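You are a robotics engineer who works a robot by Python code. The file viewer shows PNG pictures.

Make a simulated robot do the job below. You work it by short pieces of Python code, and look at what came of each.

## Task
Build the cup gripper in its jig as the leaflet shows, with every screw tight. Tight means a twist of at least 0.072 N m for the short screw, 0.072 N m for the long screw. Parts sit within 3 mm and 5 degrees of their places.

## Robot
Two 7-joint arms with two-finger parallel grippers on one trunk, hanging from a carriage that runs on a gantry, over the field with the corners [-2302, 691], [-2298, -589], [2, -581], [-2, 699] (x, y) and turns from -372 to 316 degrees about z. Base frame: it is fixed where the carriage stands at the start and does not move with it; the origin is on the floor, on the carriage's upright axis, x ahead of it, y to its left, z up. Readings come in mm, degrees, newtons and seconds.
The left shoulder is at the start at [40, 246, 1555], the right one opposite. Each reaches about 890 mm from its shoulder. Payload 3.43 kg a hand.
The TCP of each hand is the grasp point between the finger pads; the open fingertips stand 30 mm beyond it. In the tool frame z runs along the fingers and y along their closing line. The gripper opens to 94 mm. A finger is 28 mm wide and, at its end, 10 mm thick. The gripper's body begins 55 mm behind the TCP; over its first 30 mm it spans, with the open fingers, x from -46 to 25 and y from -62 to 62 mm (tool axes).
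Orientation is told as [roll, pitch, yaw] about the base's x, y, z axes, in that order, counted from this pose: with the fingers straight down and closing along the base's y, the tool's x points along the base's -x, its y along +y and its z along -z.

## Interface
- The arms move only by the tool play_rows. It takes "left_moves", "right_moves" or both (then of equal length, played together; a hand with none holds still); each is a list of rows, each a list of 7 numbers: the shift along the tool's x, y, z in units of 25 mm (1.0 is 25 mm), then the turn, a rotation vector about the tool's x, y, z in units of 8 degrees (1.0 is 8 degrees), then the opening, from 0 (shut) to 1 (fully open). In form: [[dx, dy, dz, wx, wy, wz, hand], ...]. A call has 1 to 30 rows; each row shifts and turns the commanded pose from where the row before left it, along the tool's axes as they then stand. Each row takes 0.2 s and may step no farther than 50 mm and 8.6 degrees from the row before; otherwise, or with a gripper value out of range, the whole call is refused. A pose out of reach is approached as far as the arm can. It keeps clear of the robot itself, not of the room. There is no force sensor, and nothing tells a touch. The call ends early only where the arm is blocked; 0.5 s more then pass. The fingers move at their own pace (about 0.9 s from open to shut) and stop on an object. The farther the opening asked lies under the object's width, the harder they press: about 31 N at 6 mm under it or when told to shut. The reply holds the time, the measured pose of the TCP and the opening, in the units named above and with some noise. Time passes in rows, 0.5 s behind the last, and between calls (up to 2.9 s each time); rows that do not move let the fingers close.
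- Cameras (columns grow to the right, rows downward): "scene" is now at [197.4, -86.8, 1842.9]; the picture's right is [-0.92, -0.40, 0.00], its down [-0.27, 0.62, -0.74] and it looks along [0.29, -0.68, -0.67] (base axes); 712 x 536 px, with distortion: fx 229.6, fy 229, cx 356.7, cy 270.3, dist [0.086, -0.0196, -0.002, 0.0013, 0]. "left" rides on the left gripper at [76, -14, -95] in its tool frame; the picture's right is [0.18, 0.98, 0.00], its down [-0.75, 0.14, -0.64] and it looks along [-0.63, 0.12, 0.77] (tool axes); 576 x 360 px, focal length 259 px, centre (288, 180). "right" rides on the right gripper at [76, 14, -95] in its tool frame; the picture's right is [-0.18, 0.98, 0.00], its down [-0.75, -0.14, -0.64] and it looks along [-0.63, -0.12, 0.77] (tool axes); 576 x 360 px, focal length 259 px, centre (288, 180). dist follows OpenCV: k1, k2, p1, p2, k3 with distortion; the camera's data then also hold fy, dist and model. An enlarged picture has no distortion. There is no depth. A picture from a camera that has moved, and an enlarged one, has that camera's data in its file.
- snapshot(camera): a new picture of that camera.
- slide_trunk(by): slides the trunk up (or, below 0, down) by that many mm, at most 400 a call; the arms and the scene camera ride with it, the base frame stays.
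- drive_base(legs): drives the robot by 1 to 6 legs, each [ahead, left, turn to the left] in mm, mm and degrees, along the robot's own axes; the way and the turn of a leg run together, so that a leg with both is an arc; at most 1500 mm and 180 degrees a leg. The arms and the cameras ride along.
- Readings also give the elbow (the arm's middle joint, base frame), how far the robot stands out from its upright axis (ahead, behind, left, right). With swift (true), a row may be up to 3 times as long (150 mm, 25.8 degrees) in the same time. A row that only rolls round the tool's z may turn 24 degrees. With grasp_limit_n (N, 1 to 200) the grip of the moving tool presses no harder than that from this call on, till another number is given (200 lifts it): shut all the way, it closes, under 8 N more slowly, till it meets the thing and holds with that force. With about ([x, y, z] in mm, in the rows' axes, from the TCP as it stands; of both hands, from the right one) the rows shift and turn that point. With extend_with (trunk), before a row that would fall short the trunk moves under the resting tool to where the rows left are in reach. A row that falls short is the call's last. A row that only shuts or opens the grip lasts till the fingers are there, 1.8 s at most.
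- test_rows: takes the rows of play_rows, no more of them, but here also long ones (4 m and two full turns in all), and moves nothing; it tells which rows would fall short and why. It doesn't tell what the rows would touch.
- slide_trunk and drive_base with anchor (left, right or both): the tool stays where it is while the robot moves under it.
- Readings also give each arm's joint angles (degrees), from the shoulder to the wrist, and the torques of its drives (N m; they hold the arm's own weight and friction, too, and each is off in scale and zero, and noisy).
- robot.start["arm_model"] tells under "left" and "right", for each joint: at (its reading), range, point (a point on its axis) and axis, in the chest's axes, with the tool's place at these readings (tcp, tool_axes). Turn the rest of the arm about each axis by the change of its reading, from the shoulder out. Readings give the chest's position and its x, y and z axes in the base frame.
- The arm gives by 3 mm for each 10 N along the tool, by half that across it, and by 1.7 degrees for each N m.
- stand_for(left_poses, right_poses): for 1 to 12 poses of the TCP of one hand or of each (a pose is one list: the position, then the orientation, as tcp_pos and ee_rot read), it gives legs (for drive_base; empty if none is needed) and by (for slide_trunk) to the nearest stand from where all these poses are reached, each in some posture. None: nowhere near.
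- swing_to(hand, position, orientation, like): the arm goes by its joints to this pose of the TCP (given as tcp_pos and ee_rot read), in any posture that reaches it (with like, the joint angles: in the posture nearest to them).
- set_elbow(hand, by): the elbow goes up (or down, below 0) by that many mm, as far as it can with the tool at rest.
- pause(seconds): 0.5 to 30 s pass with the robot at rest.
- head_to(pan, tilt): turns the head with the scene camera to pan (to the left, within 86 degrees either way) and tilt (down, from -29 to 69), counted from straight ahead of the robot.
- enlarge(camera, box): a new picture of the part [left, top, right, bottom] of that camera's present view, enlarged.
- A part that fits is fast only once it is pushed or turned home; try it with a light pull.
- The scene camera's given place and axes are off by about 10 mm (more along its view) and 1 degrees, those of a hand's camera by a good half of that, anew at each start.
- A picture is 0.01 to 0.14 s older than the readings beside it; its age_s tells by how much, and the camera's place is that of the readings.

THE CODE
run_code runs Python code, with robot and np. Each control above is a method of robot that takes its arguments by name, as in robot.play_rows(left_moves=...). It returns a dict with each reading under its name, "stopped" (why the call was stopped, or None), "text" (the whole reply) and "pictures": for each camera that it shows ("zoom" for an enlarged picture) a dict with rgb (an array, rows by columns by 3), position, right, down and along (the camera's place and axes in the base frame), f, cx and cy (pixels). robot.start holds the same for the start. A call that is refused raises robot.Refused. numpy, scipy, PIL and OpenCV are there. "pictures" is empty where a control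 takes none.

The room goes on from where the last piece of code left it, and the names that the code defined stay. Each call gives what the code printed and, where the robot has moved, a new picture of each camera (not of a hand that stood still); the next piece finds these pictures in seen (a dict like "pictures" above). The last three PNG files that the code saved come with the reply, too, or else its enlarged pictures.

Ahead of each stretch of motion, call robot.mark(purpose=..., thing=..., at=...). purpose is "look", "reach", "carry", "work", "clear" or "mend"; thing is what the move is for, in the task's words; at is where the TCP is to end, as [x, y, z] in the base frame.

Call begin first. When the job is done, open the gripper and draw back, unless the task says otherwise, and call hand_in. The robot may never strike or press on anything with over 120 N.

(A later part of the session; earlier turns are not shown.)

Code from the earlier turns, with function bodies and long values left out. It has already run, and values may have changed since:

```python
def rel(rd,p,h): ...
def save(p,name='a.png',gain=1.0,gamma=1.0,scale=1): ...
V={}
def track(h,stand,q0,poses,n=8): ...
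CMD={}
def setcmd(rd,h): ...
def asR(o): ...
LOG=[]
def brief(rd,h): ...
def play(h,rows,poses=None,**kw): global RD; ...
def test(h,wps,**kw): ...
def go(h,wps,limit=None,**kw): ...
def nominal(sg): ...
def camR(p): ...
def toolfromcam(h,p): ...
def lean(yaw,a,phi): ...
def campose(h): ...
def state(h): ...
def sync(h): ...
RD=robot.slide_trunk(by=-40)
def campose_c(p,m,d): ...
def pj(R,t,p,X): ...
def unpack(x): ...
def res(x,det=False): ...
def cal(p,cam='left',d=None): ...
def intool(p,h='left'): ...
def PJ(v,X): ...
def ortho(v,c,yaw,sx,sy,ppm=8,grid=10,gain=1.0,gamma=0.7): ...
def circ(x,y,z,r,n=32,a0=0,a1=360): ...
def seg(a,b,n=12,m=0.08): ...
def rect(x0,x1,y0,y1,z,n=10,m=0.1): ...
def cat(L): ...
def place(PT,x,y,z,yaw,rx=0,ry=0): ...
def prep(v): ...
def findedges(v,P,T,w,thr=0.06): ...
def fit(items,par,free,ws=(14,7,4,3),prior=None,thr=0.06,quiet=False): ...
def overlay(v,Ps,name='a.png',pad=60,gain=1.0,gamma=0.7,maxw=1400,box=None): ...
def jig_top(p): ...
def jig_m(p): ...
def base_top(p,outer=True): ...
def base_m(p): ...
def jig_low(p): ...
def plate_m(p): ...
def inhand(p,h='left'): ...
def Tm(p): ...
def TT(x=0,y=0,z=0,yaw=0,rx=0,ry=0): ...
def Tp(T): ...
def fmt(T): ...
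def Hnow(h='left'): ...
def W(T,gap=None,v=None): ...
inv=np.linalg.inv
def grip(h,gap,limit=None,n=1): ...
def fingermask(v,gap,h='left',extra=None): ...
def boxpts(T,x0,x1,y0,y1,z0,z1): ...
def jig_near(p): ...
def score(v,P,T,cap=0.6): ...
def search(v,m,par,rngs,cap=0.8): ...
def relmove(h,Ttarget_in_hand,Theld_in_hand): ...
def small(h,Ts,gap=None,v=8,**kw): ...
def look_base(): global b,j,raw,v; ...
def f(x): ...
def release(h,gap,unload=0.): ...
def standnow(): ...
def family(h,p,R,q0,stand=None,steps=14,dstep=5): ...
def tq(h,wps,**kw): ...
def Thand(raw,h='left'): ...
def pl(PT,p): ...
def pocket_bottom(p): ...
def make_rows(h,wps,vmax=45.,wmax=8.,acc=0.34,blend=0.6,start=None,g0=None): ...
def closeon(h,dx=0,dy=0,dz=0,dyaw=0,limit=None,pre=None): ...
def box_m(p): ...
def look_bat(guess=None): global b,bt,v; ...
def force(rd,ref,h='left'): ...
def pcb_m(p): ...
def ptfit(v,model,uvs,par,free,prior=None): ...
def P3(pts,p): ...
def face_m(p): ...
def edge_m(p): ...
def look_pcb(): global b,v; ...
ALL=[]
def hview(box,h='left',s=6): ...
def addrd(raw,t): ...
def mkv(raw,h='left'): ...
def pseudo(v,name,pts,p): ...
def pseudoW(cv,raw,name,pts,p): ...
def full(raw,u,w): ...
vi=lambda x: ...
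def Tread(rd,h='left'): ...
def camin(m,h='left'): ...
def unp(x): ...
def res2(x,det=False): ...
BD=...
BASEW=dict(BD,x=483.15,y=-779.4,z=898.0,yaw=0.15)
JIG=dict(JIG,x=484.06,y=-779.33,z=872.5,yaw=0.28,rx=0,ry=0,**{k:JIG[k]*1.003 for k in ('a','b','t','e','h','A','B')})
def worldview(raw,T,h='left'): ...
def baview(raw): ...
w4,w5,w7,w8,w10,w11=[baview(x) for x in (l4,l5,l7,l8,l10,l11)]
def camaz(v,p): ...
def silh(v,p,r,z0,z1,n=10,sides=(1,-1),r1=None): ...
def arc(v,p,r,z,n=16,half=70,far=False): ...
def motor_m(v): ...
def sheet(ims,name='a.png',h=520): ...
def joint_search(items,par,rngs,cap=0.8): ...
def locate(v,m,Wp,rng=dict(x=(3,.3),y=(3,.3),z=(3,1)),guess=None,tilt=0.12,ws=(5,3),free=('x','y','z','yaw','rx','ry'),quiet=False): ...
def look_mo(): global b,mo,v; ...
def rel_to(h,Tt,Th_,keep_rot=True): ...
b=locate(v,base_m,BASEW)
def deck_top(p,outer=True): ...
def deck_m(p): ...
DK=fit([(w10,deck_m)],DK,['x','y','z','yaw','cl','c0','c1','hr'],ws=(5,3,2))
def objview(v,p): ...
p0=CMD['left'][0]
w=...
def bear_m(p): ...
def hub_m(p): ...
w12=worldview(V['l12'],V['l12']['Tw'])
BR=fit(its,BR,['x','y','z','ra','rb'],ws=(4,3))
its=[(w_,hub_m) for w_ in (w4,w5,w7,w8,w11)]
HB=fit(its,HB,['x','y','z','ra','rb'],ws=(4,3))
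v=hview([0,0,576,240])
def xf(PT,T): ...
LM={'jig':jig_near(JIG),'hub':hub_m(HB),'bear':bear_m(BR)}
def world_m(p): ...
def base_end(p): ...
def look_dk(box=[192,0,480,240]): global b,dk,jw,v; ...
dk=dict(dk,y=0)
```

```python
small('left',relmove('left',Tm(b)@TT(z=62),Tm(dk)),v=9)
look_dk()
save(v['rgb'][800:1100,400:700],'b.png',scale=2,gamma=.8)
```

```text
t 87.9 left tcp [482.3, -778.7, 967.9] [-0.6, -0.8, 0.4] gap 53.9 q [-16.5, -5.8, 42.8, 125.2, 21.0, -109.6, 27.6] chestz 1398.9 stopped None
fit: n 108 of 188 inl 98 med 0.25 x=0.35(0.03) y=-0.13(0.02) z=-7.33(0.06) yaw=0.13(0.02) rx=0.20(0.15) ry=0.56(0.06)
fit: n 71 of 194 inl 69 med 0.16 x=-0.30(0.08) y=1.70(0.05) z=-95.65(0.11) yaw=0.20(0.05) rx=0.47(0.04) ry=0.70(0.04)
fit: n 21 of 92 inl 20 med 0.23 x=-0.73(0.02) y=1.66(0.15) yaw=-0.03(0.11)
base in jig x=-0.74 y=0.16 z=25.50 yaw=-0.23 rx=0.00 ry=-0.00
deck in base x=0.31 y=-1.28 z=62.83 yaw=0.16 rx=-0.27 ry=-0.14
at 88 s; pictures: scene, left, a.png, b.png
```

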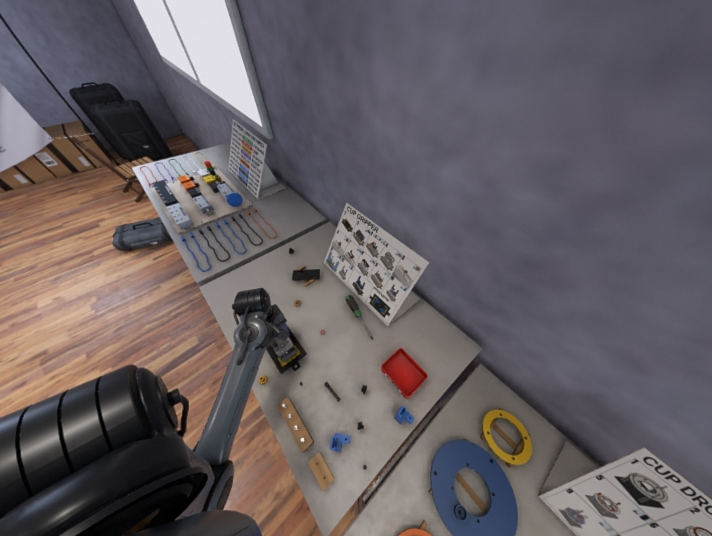

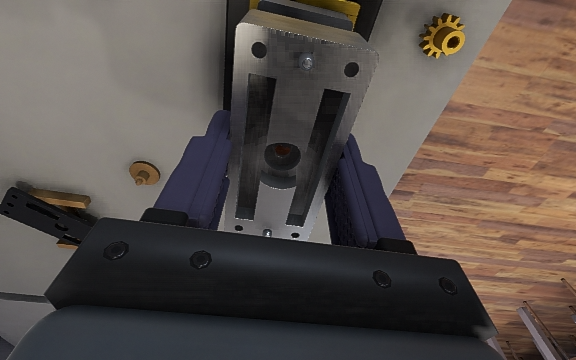

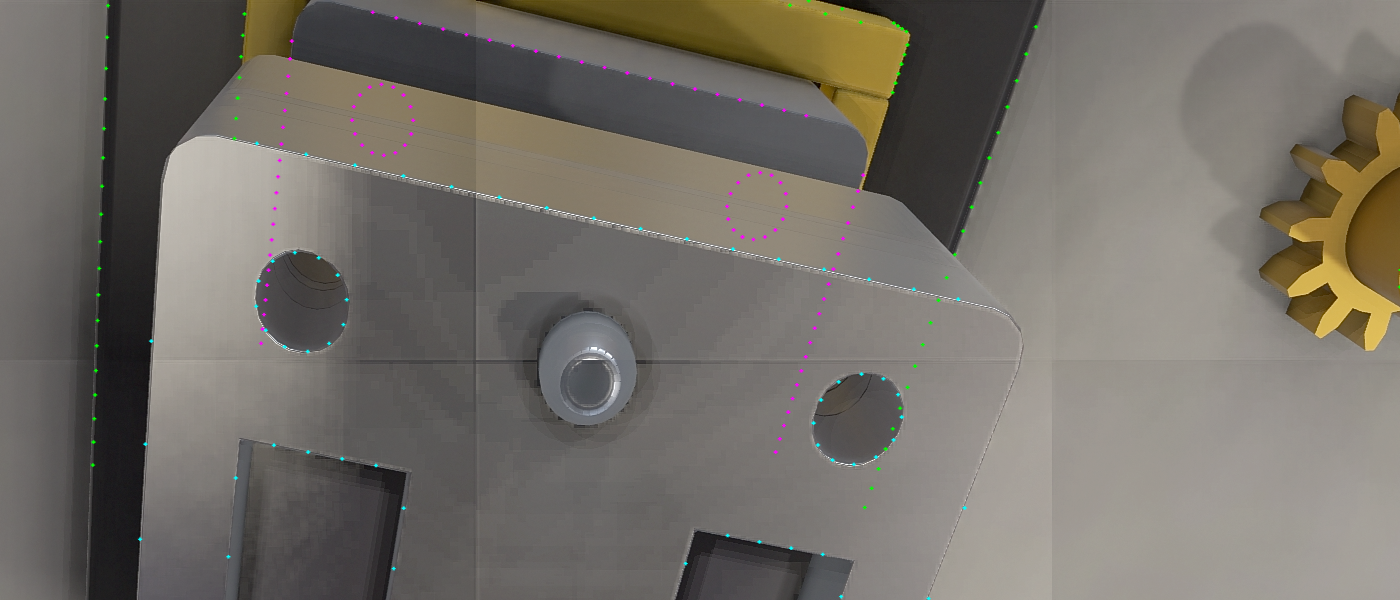

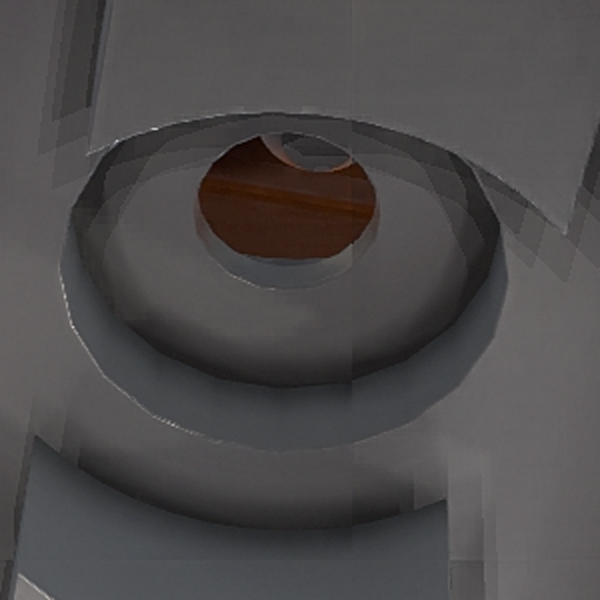

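```python
ref=RD
small('left',[relmove('left',Tm(b)@TT(y=-0.2,z=60),Tm(dk)),relmove('left',Tm(b)@TT(y=-0.2,z=45),Tm(dk))],v=4)
print('F',force(RD,ref))
look_dk()
save(v['rgb'][800:1100,400:700],'b.png',scale=2,gamma=.8)
```

```text
t 89.3 left tcp [481.5, -778.5, 949.2] [0.0, -0.6, -0.1] gap 53.9 q [-16.6, -6.7, 42.6, 122.9, 21.0, -106.9, 26.9] chestz 1398.9 stopped None
F [ 0.45  0.57 -1.45]
fit: n 110 of 188 inl 96 med 0.27 x=0.35(0.02) y=-0.13(0.02) z=-7.33(0.06) yaw=0.12(0.02) rx=0.18(0.14) ry=0.56(0.06)
fit: n 79 of 194 inl 79 med 0.17 x=1.01(0.04) y=-0.64(0.03) z=-77.74(0.08) yaw=0.46(0.03) rx=0.08(0.03) ry=0.56(0.04)
fit: n 1 of 92 inl 1 med 0.00 x=6.61(0.00) y=-1036.73(0.00) yaw=0.33(0.10)
base in jig x=-3.05 y=-1036.07 z=26.85 yaw=-0.13 rx=0.00 ry=-0.00
deck in base x=-0.66 y=1036.68 z=43.55 yaw=-0.21 rx=0.11 ry=0.00
at 89 s; pictures: scene, left, a.png, b.png
```

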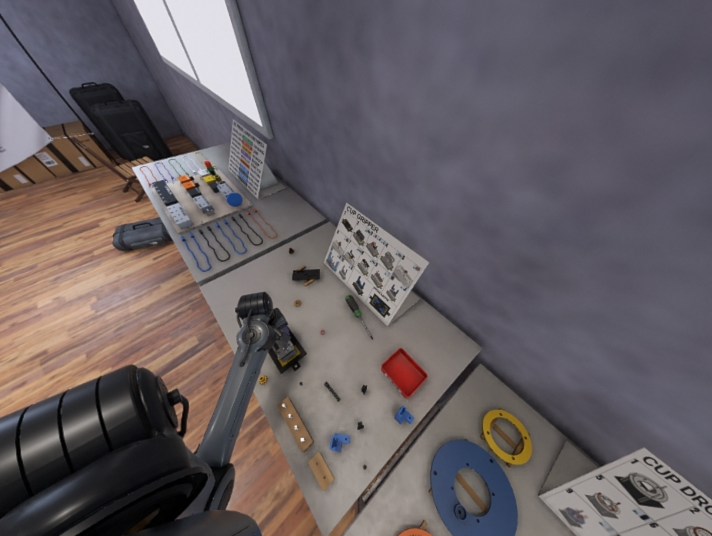

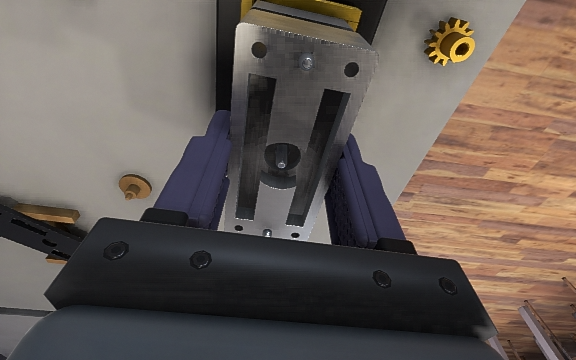

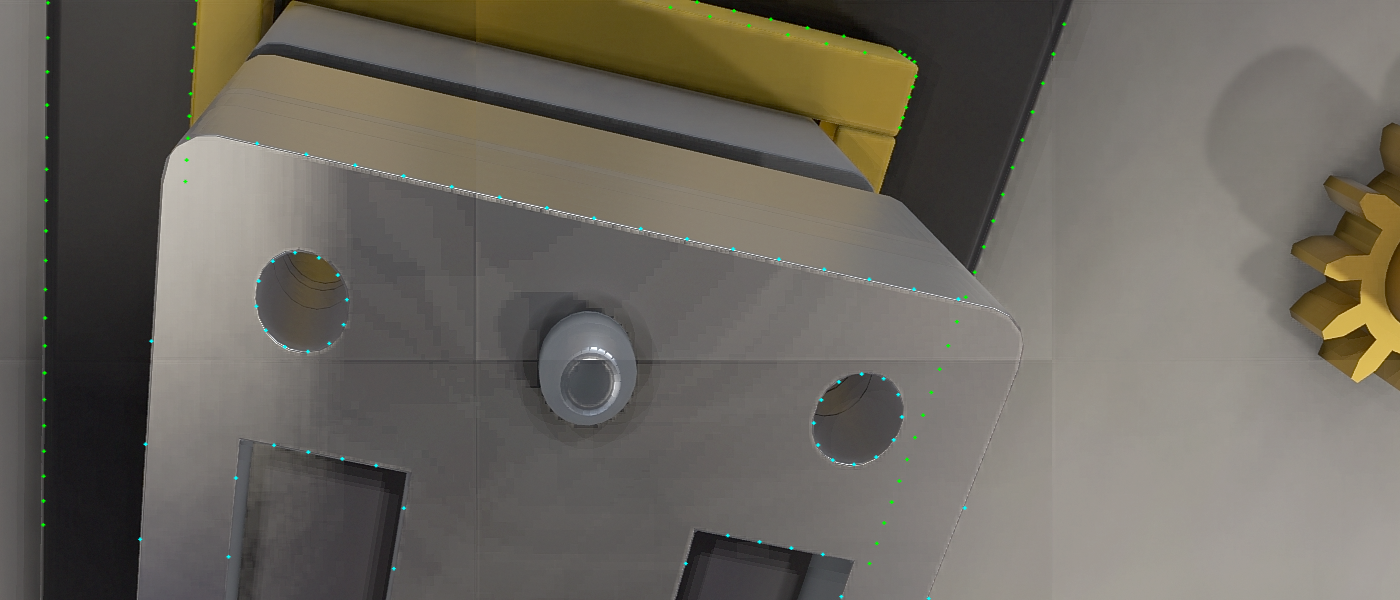

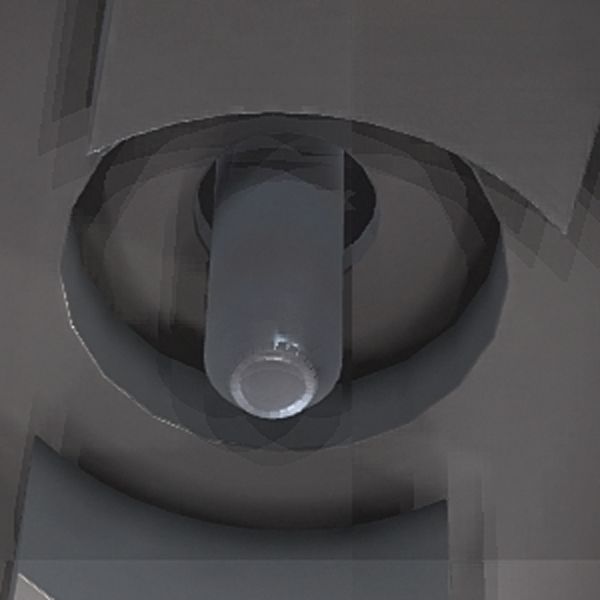

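```python
BJ=TT(-0.68,0.3,25.5,-0.18)
def look_dk(box=[192,0,480,240]):
    global v,dk,b,jw
    v=hview(box);v['mask']=fingermask(v,53.9)
    dk=fit([(v,deck_m)],dk,['x','y','z','yaw','rx','ry'],ws=(8,4,3))
    v['mask']=fingermask(v,53.9,extra=[boxpts(Tm(dk),-60.2,60,-27.2,27.2,-34,0)])
    jw=locate(v,world_m,JIG,rng=dict(x=(2.4,.3),y=(1.8,.3),z=(2,1)))
    b=dict(BD,**Tp(Tm(jw)@BJ));print('deck in base',fmt(inv(Tm(b))@Tm(dk)))
    overlay(v,[world_m(jw),deck_m(dk)],'a.png',maxw=1400,box=(100,0,1500,600))
b=dict(BD,**Tp(Tm(jw)@BJ));print('deck in base',fmt(inv(Tm(b))@Tm(dk)))
ref=RD
small('left',[relmove('left',Tm(b)@TT(z=43),Tm(dk)),relmove('left',Tm(b)@TT(z=32.5),Tm(dk))],v=3)
print('F',force(RD,ref))
look_dk()
```

```text
deck in base x=-0.68 y=0.31 z=44.90 yaw=-0.16 rx=0.11 ry=0.00
t 90.6 left tcp [482.9, -779.2, 938.7] [-0.1, -0.3, -0.2] gap 53.9 q [-16.0, -7.4, 43.2, 121.1, 21.2, -105.1, 25.8] chestz 1399.0 stopped None
F [-2.06  0.67  5.79]
fit: n 113 of 188 inl 101 med 0.24 x=0.35(0.02) y=-0.13(0.02) z=-7.33(0.06) yaw=0.12(0.02) rx=0.22(0.14) ry=0.58(0.06)
fit: n 69 of 194 inl 66 med 0.32 x=0.16(0.04) y=-0.02(0.04) z=-65.93(0.08) yaw=0.42(0.04) rx=0.07(0.04) ry=0.34(0.04)
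deck in base x=0.52 y=-0.33 z=33.11 yaw=-0.12 rx=0.15 ry=0.25
at 91 s; pictures: scene, left, a.png
```

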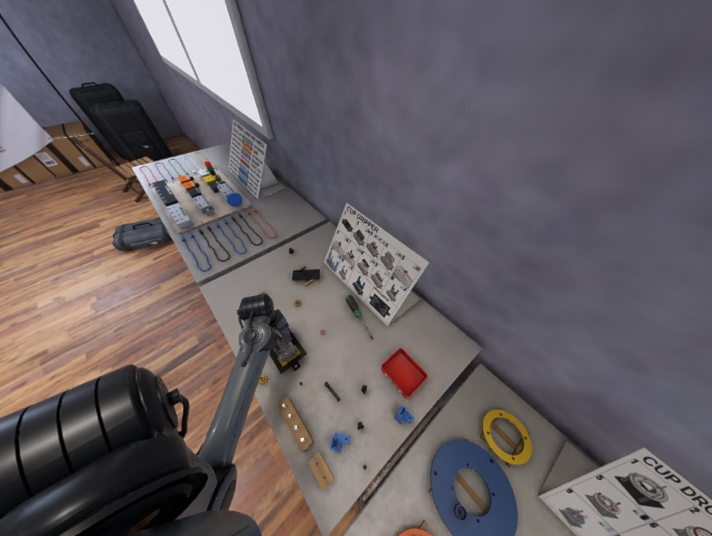

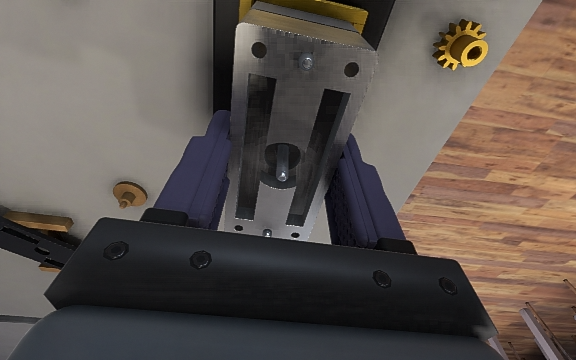

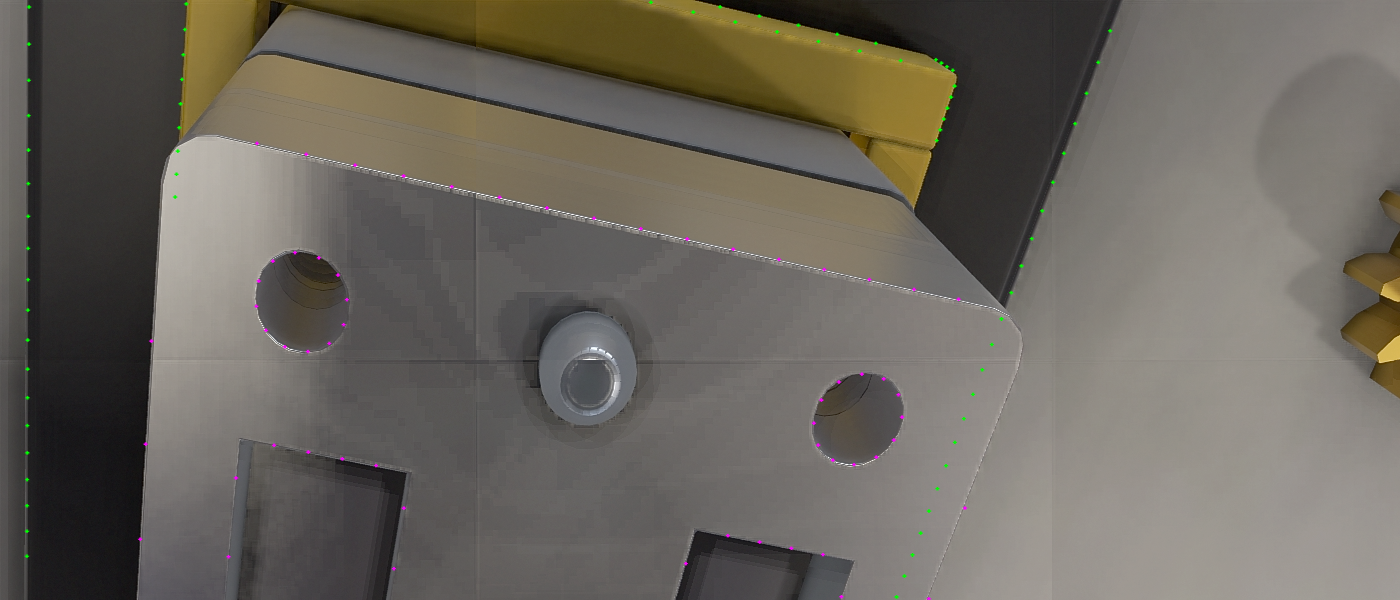

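```python
small('left',Hnow()@TT(-0.6,0.3,0.9),v=3)
print('F',force(RD,ref))
look_dk()
```

```text
t 91.1 left tcp [482.8, -779.2, 938.8] [-0.2, -0.3, 0.0] gap 53.9 q [-16.1, -7.4, 43.0, 121.2, 21.2, -105.0, 26.0] chestz 1398.9 stopped None
F [-1.02 -1.2   1.04]
fit: n 107 of 188 inl 96 med 0.25 x=0.34(0.03) y=-0.13(0.02) z=-7.32(0.06) yaw=0.12(0.02) rx=0.21(0.14) ry=0.58(0.06)
fit: n 75 of 194 inl 73 med 0.26 x=0.24(0.04) y=0.00(0.04) z=-65.99(0.08) yaw=0.39(0.03) rx=0.13(0.06) ry=0.45(0.04)
deck in base x=0.32 y=-0.29 z=33.16 yaw=-0.09 rx=0.08 ry=0.13
at 91 s; pictures: scene, a.png
```

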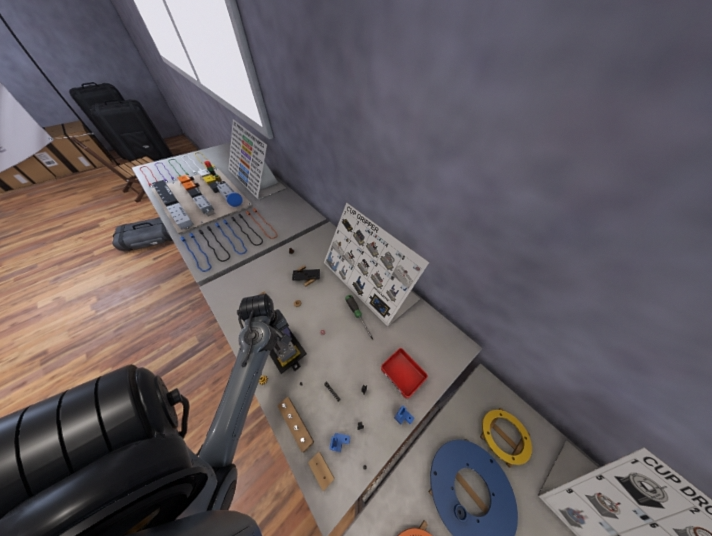

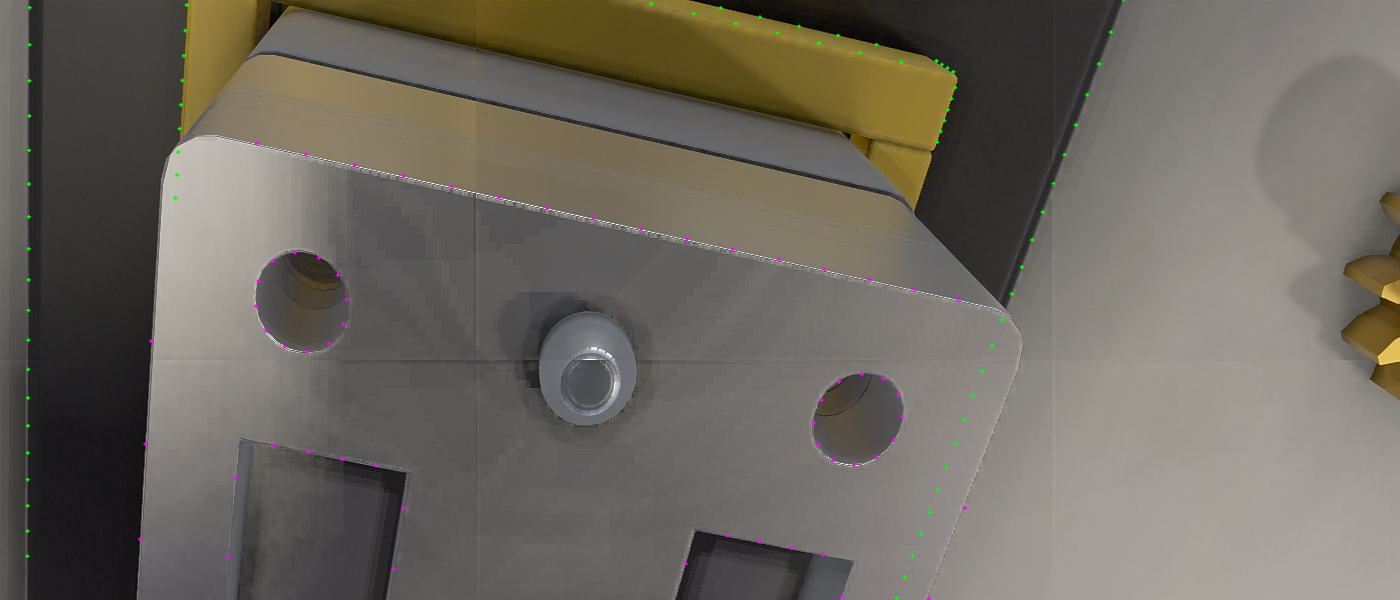

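```python
DECKW=dict(DK,**Tp(Tm(JIG)@inv(Tm(jw))@Tm(dk)));DECKW.update(rx=0,ry=0);print(fmt(DECKW))
def bear_full(v):
    def m(p): return pl(cat([circ(0,0,0,p['ra'],24),circ(0,0,0,p['rb'],20),arc(v,p,p['ro'],0,20,80,True),arc(v,p,p['ro'],-p['t'],14,60)]),p)
    return m
its=[(w_,bear_full(w_)) for w_ in (w4,w11,w12)]
BR=joint_search(its,dict(BR,ro=9.5,t=4),dict(ro=(.5,.1),t=(2,.25)))
BR=fit(its,BR,['x','y','z','ra','rb','ro','t'],ws=(3,2))
robot.mark(purpose='clear',thing='gear deck',at=[483,-779,978])
release('left',68)
sync('left');p0=CMD['left'][0]
robot.mark(purpose='reach',thing='bearing',at=[435,-917,880])
go('left',[(p0+[0,0,42],0,68,20),([455,-865,975],0,36),([436,-912,925],0,36),([434.5,-917,900],0,36,20)])
state('left')
v=hview([192,0,576,240]);v['mask']=fingermask(v,36)
del LM['hub']
br=locate(v,bear_full(v),BR,free=('x','y','z'),rng=dict(x=(3,.3),y=(3,.3),z=(3,1)));print(fmt(v['Th']@Tm(br)))
LM.pop('bear');v['mask']=fingermask(v,36)
dk=locate(v,deck_m,DECKW);Tw=Tm(DECKW)@inv(Tm(dk));print('by deck: hand',fmt(Tw),'bearing',fmt(inv(Tw)@Tm(BR)))
overlay(v,[bear_full(v)(br),deck_m(dk)],'a.png',maxw=1400)
```

```text
x=483.69 y=-779.33 z=931.16 yaw=0.01 rx=0.00 ry=0.00
fit: n 122 of 234 inl 113 med 0.17 x=434.99(0.05) y=-917.04(0.05) z=853.85(0.12) ra=7.74(0.03) rb=5.23(0.03) ro=9.44(0.03) t=2.76(0.28)
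t 91.8 left tcp [483.0, -778.9, 938.6] [-0.2, -0.3, 0.0] gap 67.7 q [-16.1, -7.5, 43.1, 121.2, 21.2, -105.0, 25.9] chestz 1398.9 stopped None
t 94.0 left tcp [433.7, -915.6, 902.3] [-0.1, -0.2, 0.0] gap 36.0 q [-6.4, 1.0, 24.4, 105.4, 19.5, -100.4, 46.5] chestz 1398.9 stopped None
   cam-tcp [ 434.17 -916.33  902.68] [-0.12 -0.23  0.06] | cmd [ 434.5 -917.   900. ] [0. 0. 0.]
fit: n 64 of 78 inl 64 med 0.11 x=-0.08(0.17) y=-0.57(0.03) z=-47.82(0.29)
x=434.29 y=-917.00 z=854.86 yaw=-0.00 rx=0.00 ry=0.00
fit: n 4 of 188 inl 4 med 0.00 x=51.49(0.10) y=138.40(0.00) z=25.60(0.15) yaw=-0.61(1.00) rx=0.12(0.04) ry=0.23(0.04)
by deck: hand x=433.82 y=-918.34 z=905.67 yaw=0.63 rx=-0.13 ry=-0.23 bearing x=0.97 y=1.40 z=-51.82 yaw=-0.63 rx=0.12 ry=0.23
at 94 s; pictures: scene, left, a.png
```

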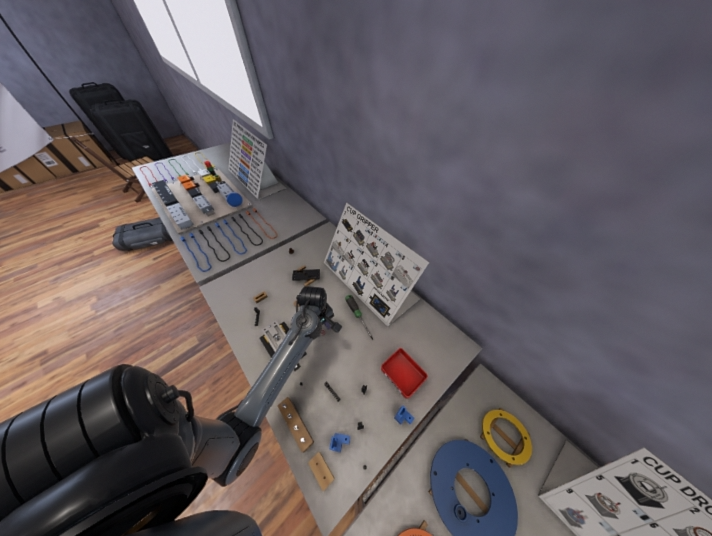

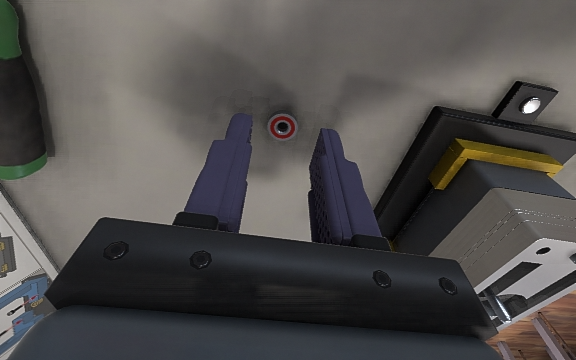

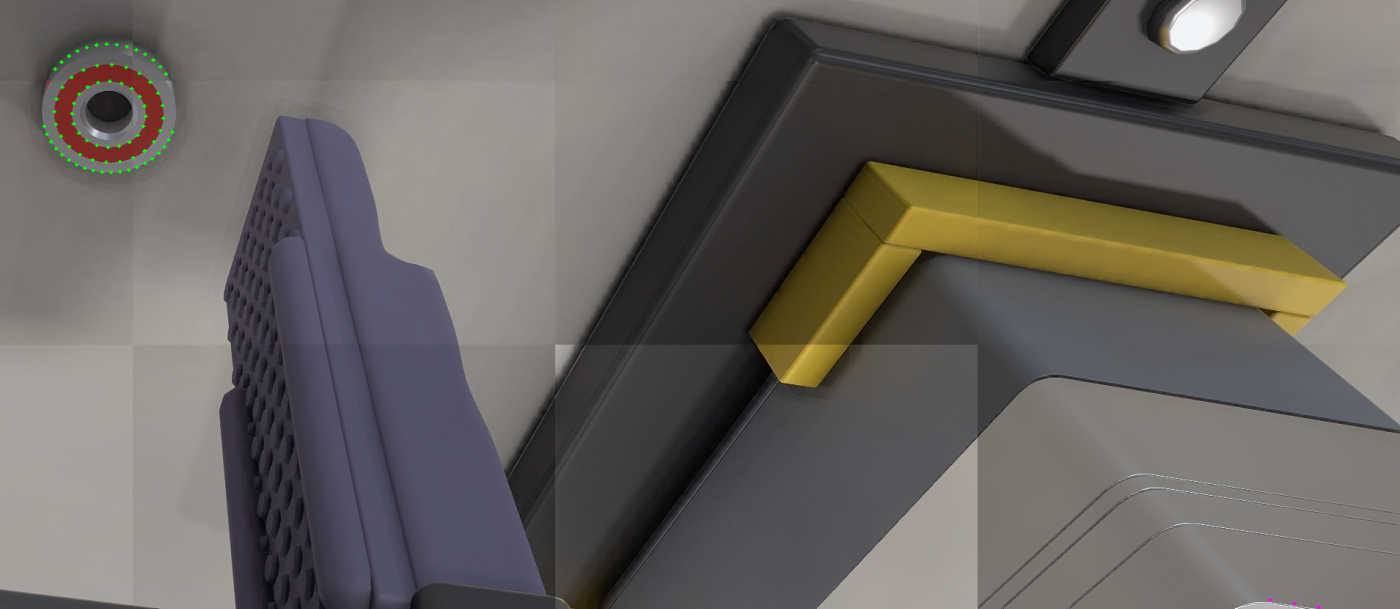

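```python
def jig_side(p):
    a,b,t,h,A,B,e=[p[k] for k in ('a','b','t','h','A','B','e')]
    L=[seg((-a-t,-b-t,0),(-a-t,b+t,0),16),seg((-a-t,-b-t,-h),(-a-t,b,-h),16),seg((-a-t,-b-t,0),(-e,-b-t,0),12),seg((-a-t,-b-t,-h),(-e,-b-t,-h),12),seg((-e,-b-t,-h),(-e,-b-t,0),6),seg((-a,-b,0),(-e,-b,0),8),seg((-a,-b,0),(-a,b,0),8),seg((-a-t,b+t,-h),(-a-t,b+t,0),6,.2)]
    return pl(cat(L),p)
jw=locate(v,jig_side,JIG);Tw=Tm(JIG)@inv(Tm(jw));print('by jig: hand',fmt(Tw),'| bearing',fmt(inv(Tw)@Tm(BR)))
pb=lambda p:pl(cat([seg((-p['A'],-p['B'],-p['hh']),(-20,-p['B'],-p['hh']),20),seg((-p['A'],-p['B'],-p['hh']),(-p['A'],-15,-p['hh']),10)]),p)
o=joint_search([(v,pb)],dict(jw,hh=23,A=80,B=50),dict(hh=(3,.1)));print('plate foot',JIG['z']-o['hh'])
overlay(v,[jig_side(jw),pb(o)],'a.png',maxw=1400)
```

```text
fit: n 84 of 84 inl 83 med 0.24 x=49.51(0.10) y=138.22(0.24) z=-30.48(0.22) yaw=0.23(0.07) rx=-0.14(0.12) ry=0.24(0.04)
by jig: hand x=434.53 y=-917.67 z=902.44 yaw=0.05 rx=0.14 ry=-0.23 | bearing x=0.25 y=0.50 z=-48.59 yaw=-0.05 rx=-0.14 ry=0.23
plate foot 848.6
at 94 s; pictures: a.png
```

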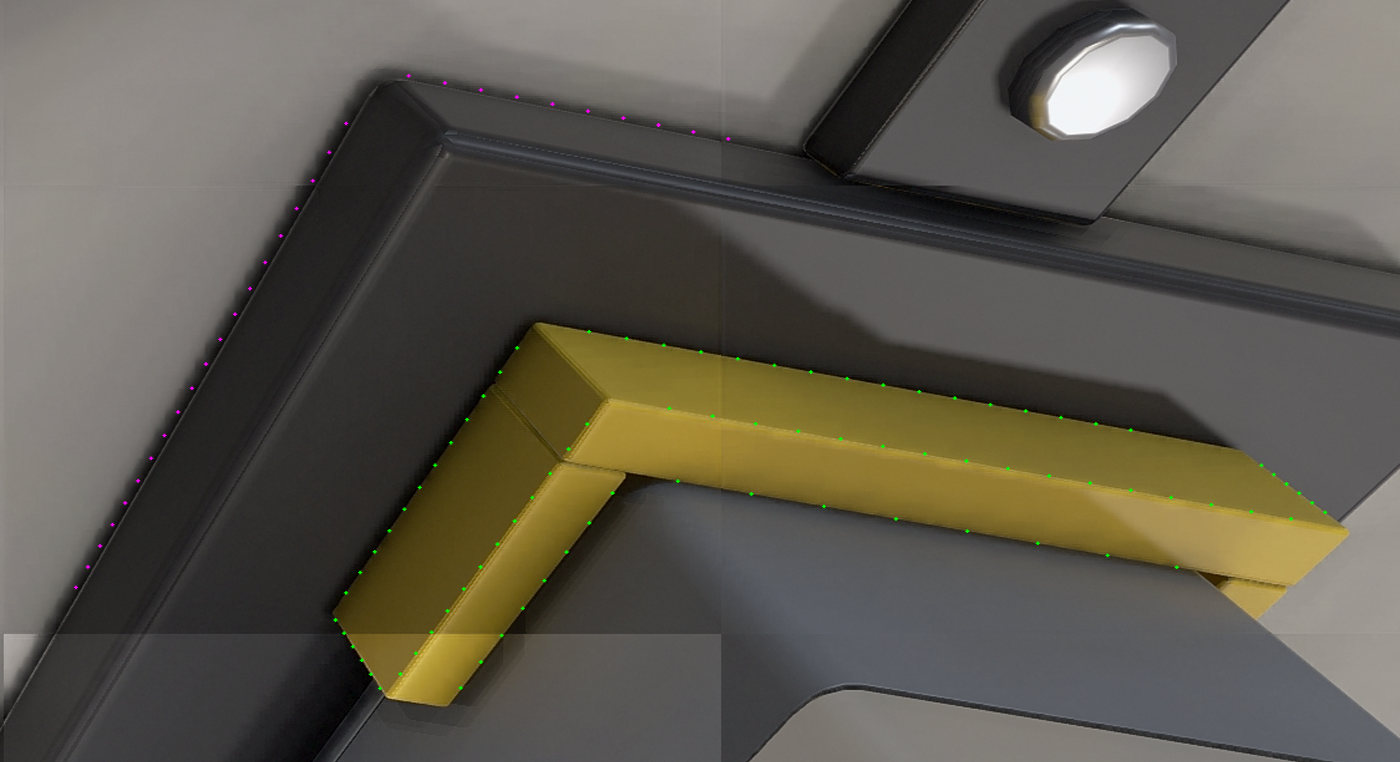

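```python
ZT=848.9
small('left',Hnow()@TT(0.2,-0.55,-22.4,0,0.1,0.2),gap=30,v=8)
ref=LOG[-2][2];print('F',force(RD,ref))
v=hview([192,60,576,240]);v['mask']=fingermask(v,30)
br=joint_search([(v,bear_full(v))],dict(BR,x=0,y=0,z=-26),dict(x=(2,.25),y=(2,.25),z=(2,.5)))
br=fit([(v,bear_full(v))],br,['x','y','z'],ws=(4,3))
jw=locate(v,jig_side,JIG);Tw=Tm(JIG)@inv(Tm(jw));print('by jig: hand',fmt(Tw),'| bearing',fmt(inv(Tw)@Tm(BR)))
overlay(v,[bear_full(v)(br)],'a.png',maxw=900,pad=150)
```

```text
t 95.2 left tcp [435.0, -916.5, 880.3] [-0.1, -0.2, 0.0] gap 30.0 q [-5.8, -0.1, 25.2, 101.8, 19.4, -96.8, 45.4] chestz 1399.0 stopped None
F [-0.69  0.76  2.46]
fit: n 62 of 78 inl 62 med 0.15 x=-0.76(0.16) y=0.48(0.03) z=-25.61(0.24)
fit: n 75 of 84 inl 75 med 0.28 x=48.49(0.12) y=139.14(0.24) z=-7.53(0.21) yaw=0.40(0.07) rx=0.16(0.04) ry=0.28(0.04)
by jig: hand x=435.24 y=-918.35 z=880.17 yaw=-0.12 rx=-0.16 ry=-0.28 | bearing x=-0.39 y=1.37 z=-26.32 yaw=0.12 rx=0.16 ry=0.28
at 95 s; pictures: scene, left, a.png
```

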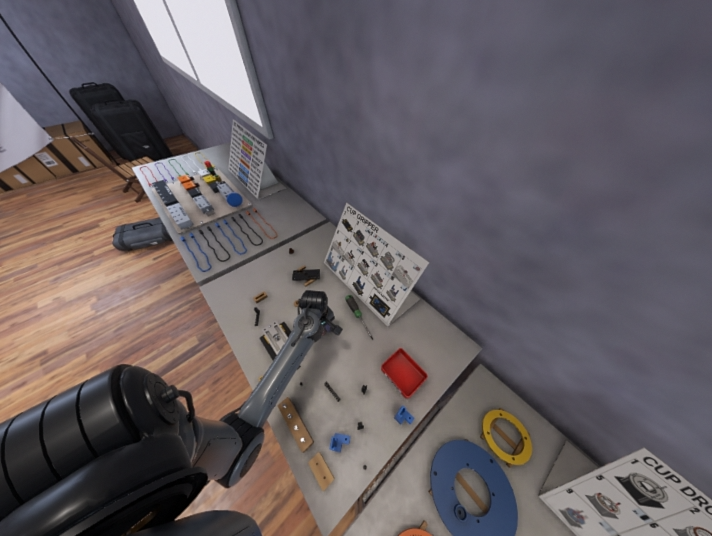

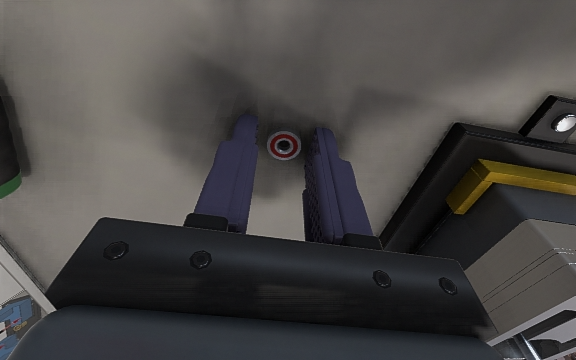

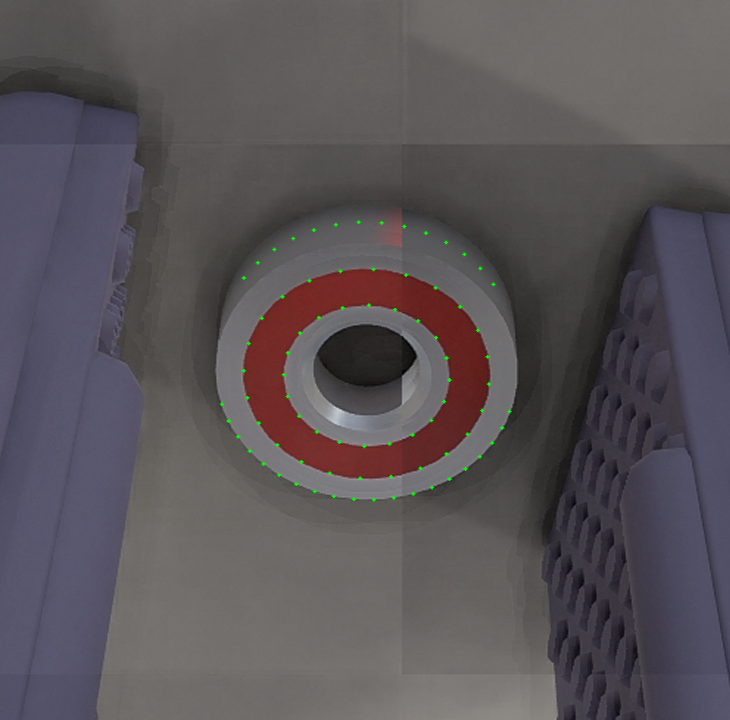

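```python
grip('left',0)
sync('left');p0=CMD['left'][0]
robot.mark(purpose='carry',thing='bearing onto the motor shaft',at=[484,-779,962])
go('left',[(p0+[0,0,20],0,None,15),([452,-880,965],0),([474,-815,985],0),([483,-779.5,981],0,None,25)])
def bear_top(v):
    def m(p): return pl(cat([circ(0,0,0,p['ra'],24),circ(0,0,0,p['rb'],20),arc(v,p,p['ro'],0,16,55,True)]),p)
    return m
v=hview([192,0,384,240])
br=joint_search([(v,bear_top(v))],dict(br,y=0),dict(x=(1,.2),y=(.6,.2),z=(1,.5)))
br=fit([(v,bear_top(v))],br,['x','y','z'],ws=(4,3))
v['mask']=fingermask(v,18.5,extra=[boxpts(Tm(br),-10,10,-10,10,-5,0)])
dk=locate(v,deck_m,DECKW);print('deck world',fmt(v['Th']@Tm(dk)));print('bearing in deck',fmt(inv(Tm(dk))@Tm(br)))
overlay(v,[deck_m(dk),bear_top(v)(br),pl(circ(0,0,9,1.7,12),dk)],'a.png',maxw=1400)
```

```text
t 96.0 left tcp [435.2, -916.8, 880.3] [0.2, 0.3, -0.1] gap 17.8 q [-5.5, 0.0, 25.4, 101.5, 19.3, -97.3, 45.3] chestz 1398.9 stopped None
t 98.3 left tcp [480.2, -780.2, 978.5] [-0.1, -0.1, 0.0] gap 17.8 q [-16.6, -4.7, 42.5, 126.5, 20.9, -112.2, 28.3] chestz 1398.9 stopped None
fit: n 53 of 60 inl 53 med 0.23 x=-0.84(0.19) y=-0.09(0.04) z=-25.43(0.29)
fit: n 87 of 188 inl 83 med 0.19 x=2.30(0.03) y=0.91(0.03) z=-48.11(0.10) yaw=0.06(0.04) rx=0.07(0.04) ry=0.32(0.08)
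deck world x=483.12 y=-779.35 z=931.54 yaw=0.00 rx=-0.00 ry=0.19
bearing in deck x=-3.26 y=-0.96 z=22.67 yaw=-0.06 rx=-0.07 ry=-0.32
at 98 s; pictures: scene, left, a.png
```

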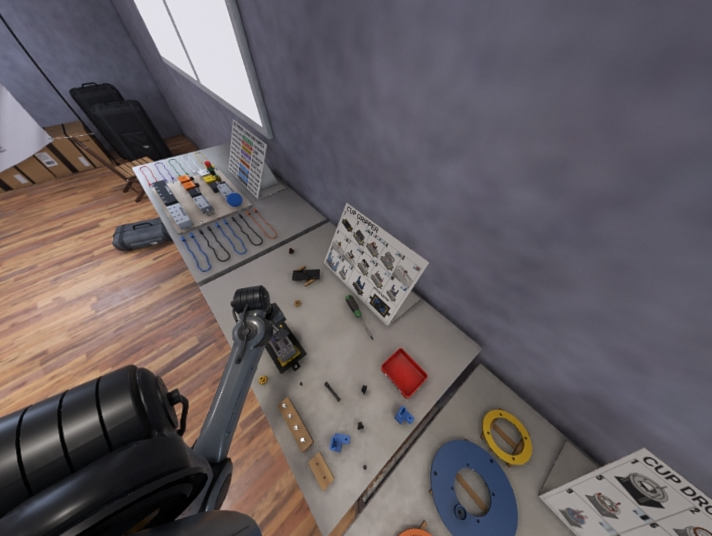

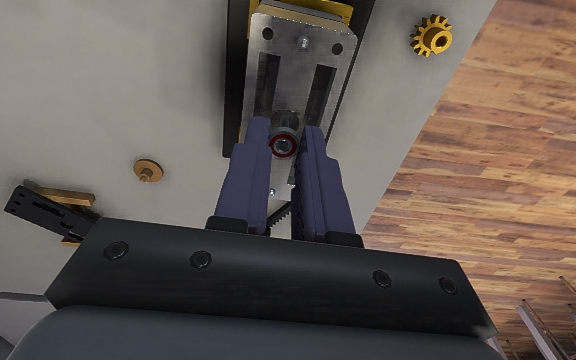

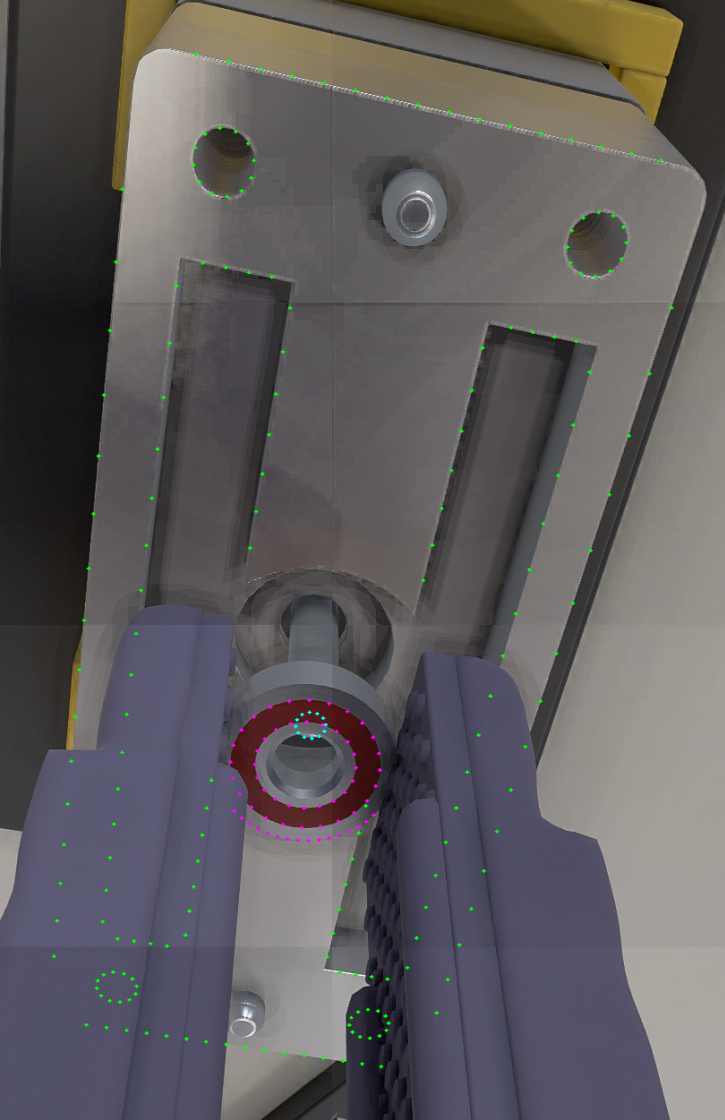

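```python
rawk=[r_ for r_ in ALL if abs(r_['rd']['time_s']-91.1)<.06][-1];vk=mkv(rawk);vk['mask']=fingermask(vk,53.9)
dkk=fit([(vk,deck_m)],dict(DK,x=0.34,y=-0.13,z=-7.32,yaw=.12,rx=.21,ry=.58),['x','y','z','yaw','rx','ry'],ws=(3,),quiet=True);vo=objview(vk,dkk);vo['mask']=None
shm=lambda p:pl(cat([silh(vo,p,3.0,-14,6,14),circ(0,0,p['zt'],p['rt'],16)]),p)
sh=joint_search([(vo,shm)],dict(x=0,y=0,z=0,yaw=0,zt=8.85,rt=1.7),dict(x=(1.6,.1),y=(1.2,.1),rt=(.3,.1)));sh=fit([(vo,shm)],sh,['x','y','rt'],ws=(3,2))
overlay(vo,shm(sh),'b.png',maxw=500)
SH=np.array([sh['x'],sh['y']])*0.8
small('left',rel_to('left',Tm(dk)@TT(SH[0],SH[1],15.5),Tm(br)),v=5)
def look_br():
    global v,br,dk
    v=hview([192,0,384,240])
    br=fit([(v,bear_top(v))],br,['x','y','z'],ws=(4,3))
    v['mask']=fingermask(v,18.5,extra=[boxpts(Tm(br),-10,10,-10,10,-5,0)])
    dk=locate(v,deck_m,DECKW);print('bearing in deck',fmt(inv(Tm(dk))@Tm(br)))
    overlay(v,[bear_top(v)(br)],'a.png',maxw=800,pad=150)
look_br()
```

```text
fit: n 29 of 44 inl 29 med 0.22 x=-0.84(0.07) y=0.10(0.02) rt=1.68(0.06)
t 99.3 left tcp [483.9, -779.2, 971.4] [-0.1, -0.1, 0.0] gap 17.8 q [-16.3, -5.1, 43.0, 125.2, 21.0, -110.9, 27.4] chestz 1398.9 stopped None
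fit: n 53 of 60 inl 53 med 0.20 x=-0.88(0.18) y=-0.09(0.04) z=-25.38(0.28)
fit: n 88 of 188 inl 77 med 0.24 x=-0.70(0.03) y=0.01(0.03) z=-40.48(0.09) yaw=0.05(0.04) rx=0.03(0.04) ry=0.35(0.08)
bearing in deck x=-0.27 y=-0.08 z=15.10 yaw=-0.05 rx=-0.03 ry=-0.35
at 99 s; pictures: scene, left, b.png, a.png
```

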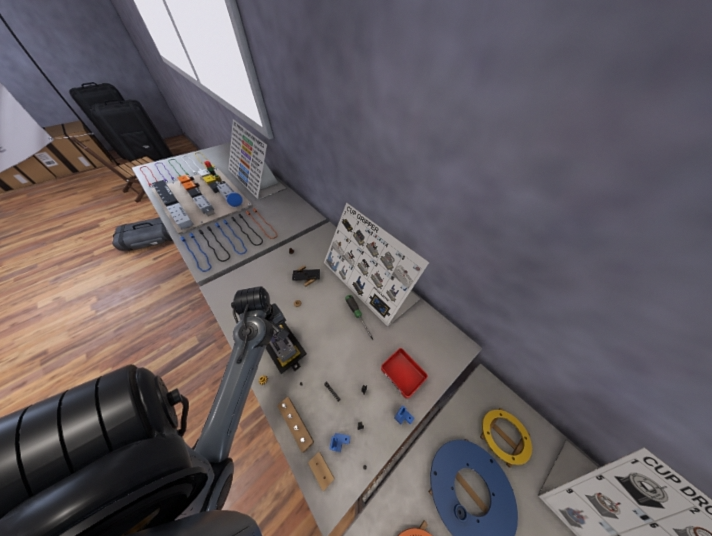

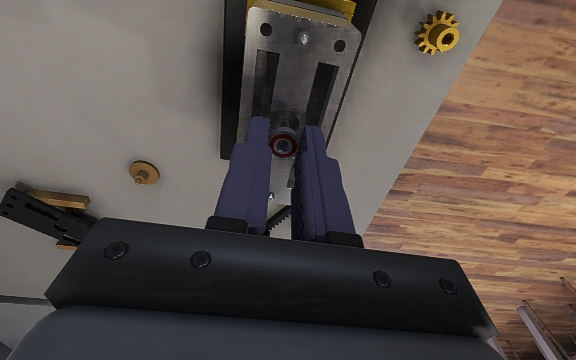

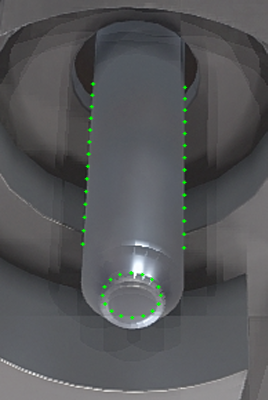

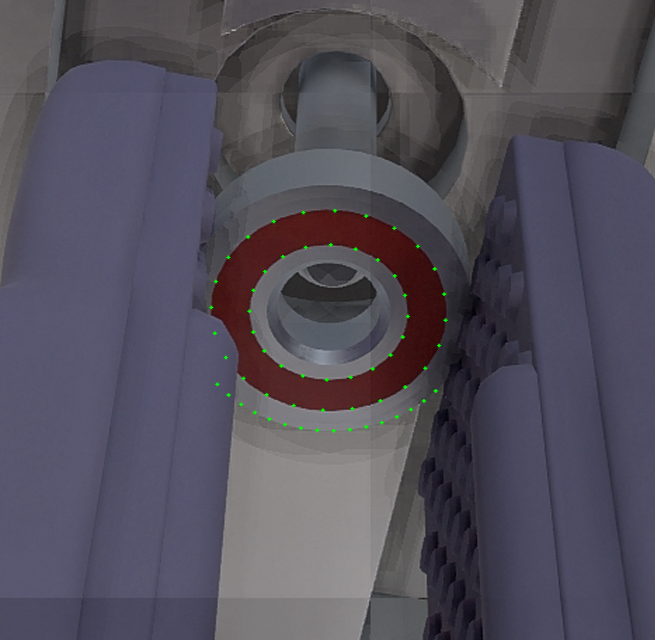

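```python
ref=RD
small('left',Hnow()@TT(-0.1,0.05,-9.7),v=3);F=force(RD,ref);print('F',F)
look_br()
```

```text
t 100.5 left tcp [481.7, -779.0, 963.1] [-0.1, -0.1, 0.0] gap 17.8 q [-16.3, -5.8, 43.0, 124.1, 21.2, -109.3, 26.9] chestz 1398.9 stopped None
F [0.14 0.28 0.04]
fit: n 55 of 60 inl 54 med 0.19 x=-0.87(0.19) y=-0.09(0.04) z=-25.38(0.29)
fit: n 84 of 188 inl 78 med 0.22 x=-0.20(0.03) y=-0.08(0.03) z=-30.99(0.08) yaw=0.08(0.03) rx=0.05(0.04) ry=0.29(0.07)
bearing in deck x=-0.70 y=-0.00 z=5.61 yaw=-0.08 rx=-0.05 ry=-0.29
at 101 s; pictures: scene, left, a.png
```

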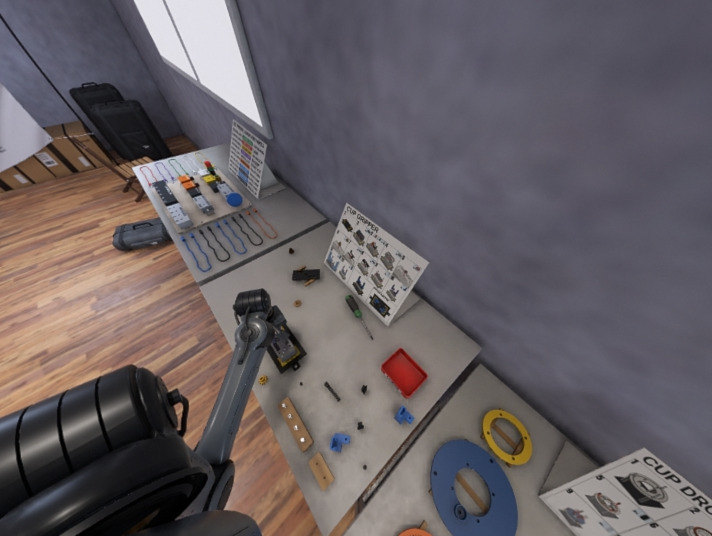

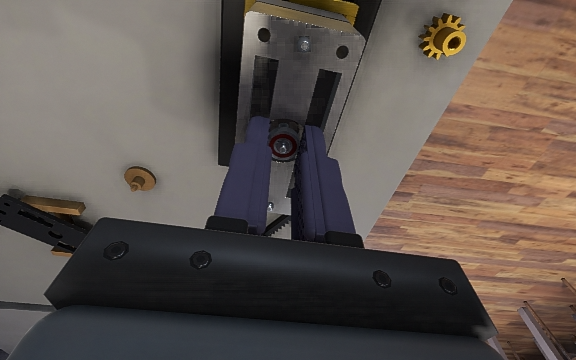

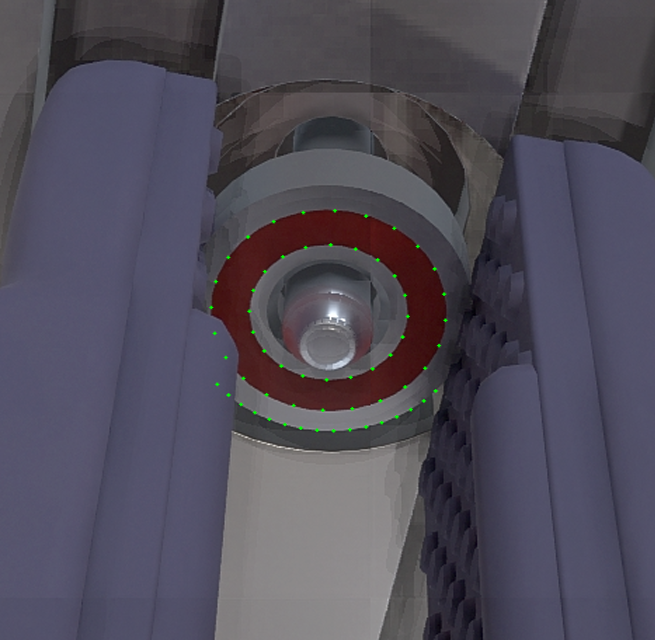

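```python
release('left',30)
v=hview([192,0,384,240]);v['mask']=fingermask(v,30)
dk=locate(v,deck_m,DECKW);vo=objview(v,dk);vo['mask']=None
rm=lambda p:pl(cat([circ(0,0,0,p['ra'],24),circ(0,0,0,p['rb'],20)]),p)
o=joint_search([(vo,rm)],dict(BR,x=0,y=0,z=-9),dict(z=(5,.25),y=(.6,.2),x=(.4,.4)));print(fmt(o))
overlay(vo,[rm(o),circ(0,0,-10,9.88)],'a.png',maxw=900,pad=120,gain=1.3)
```

```text
t 101.5 left tcp [481.6, -779.1, 963.1] [-0.1, -0.1, 0.0] gap 29.8 q [-16.3, -5.8, 43.0, 124.1, 21.2, -109.3, 26.9] chestz 1398.9 stopped None
fit: n 120 of 188 inl 107 med 0.25 x=-0.17(0.03) y=0.04(0.02) z=-31.00(0.08) yaw=0.07(0.02) rx=0.07(0.04) ry=0.30(0.06)
x=-0.40 y=0.00 z=-9.50 yaw=0.00 rx=0.00 ry=0.00
at 102 s; pictures: scene, left, a.png
```

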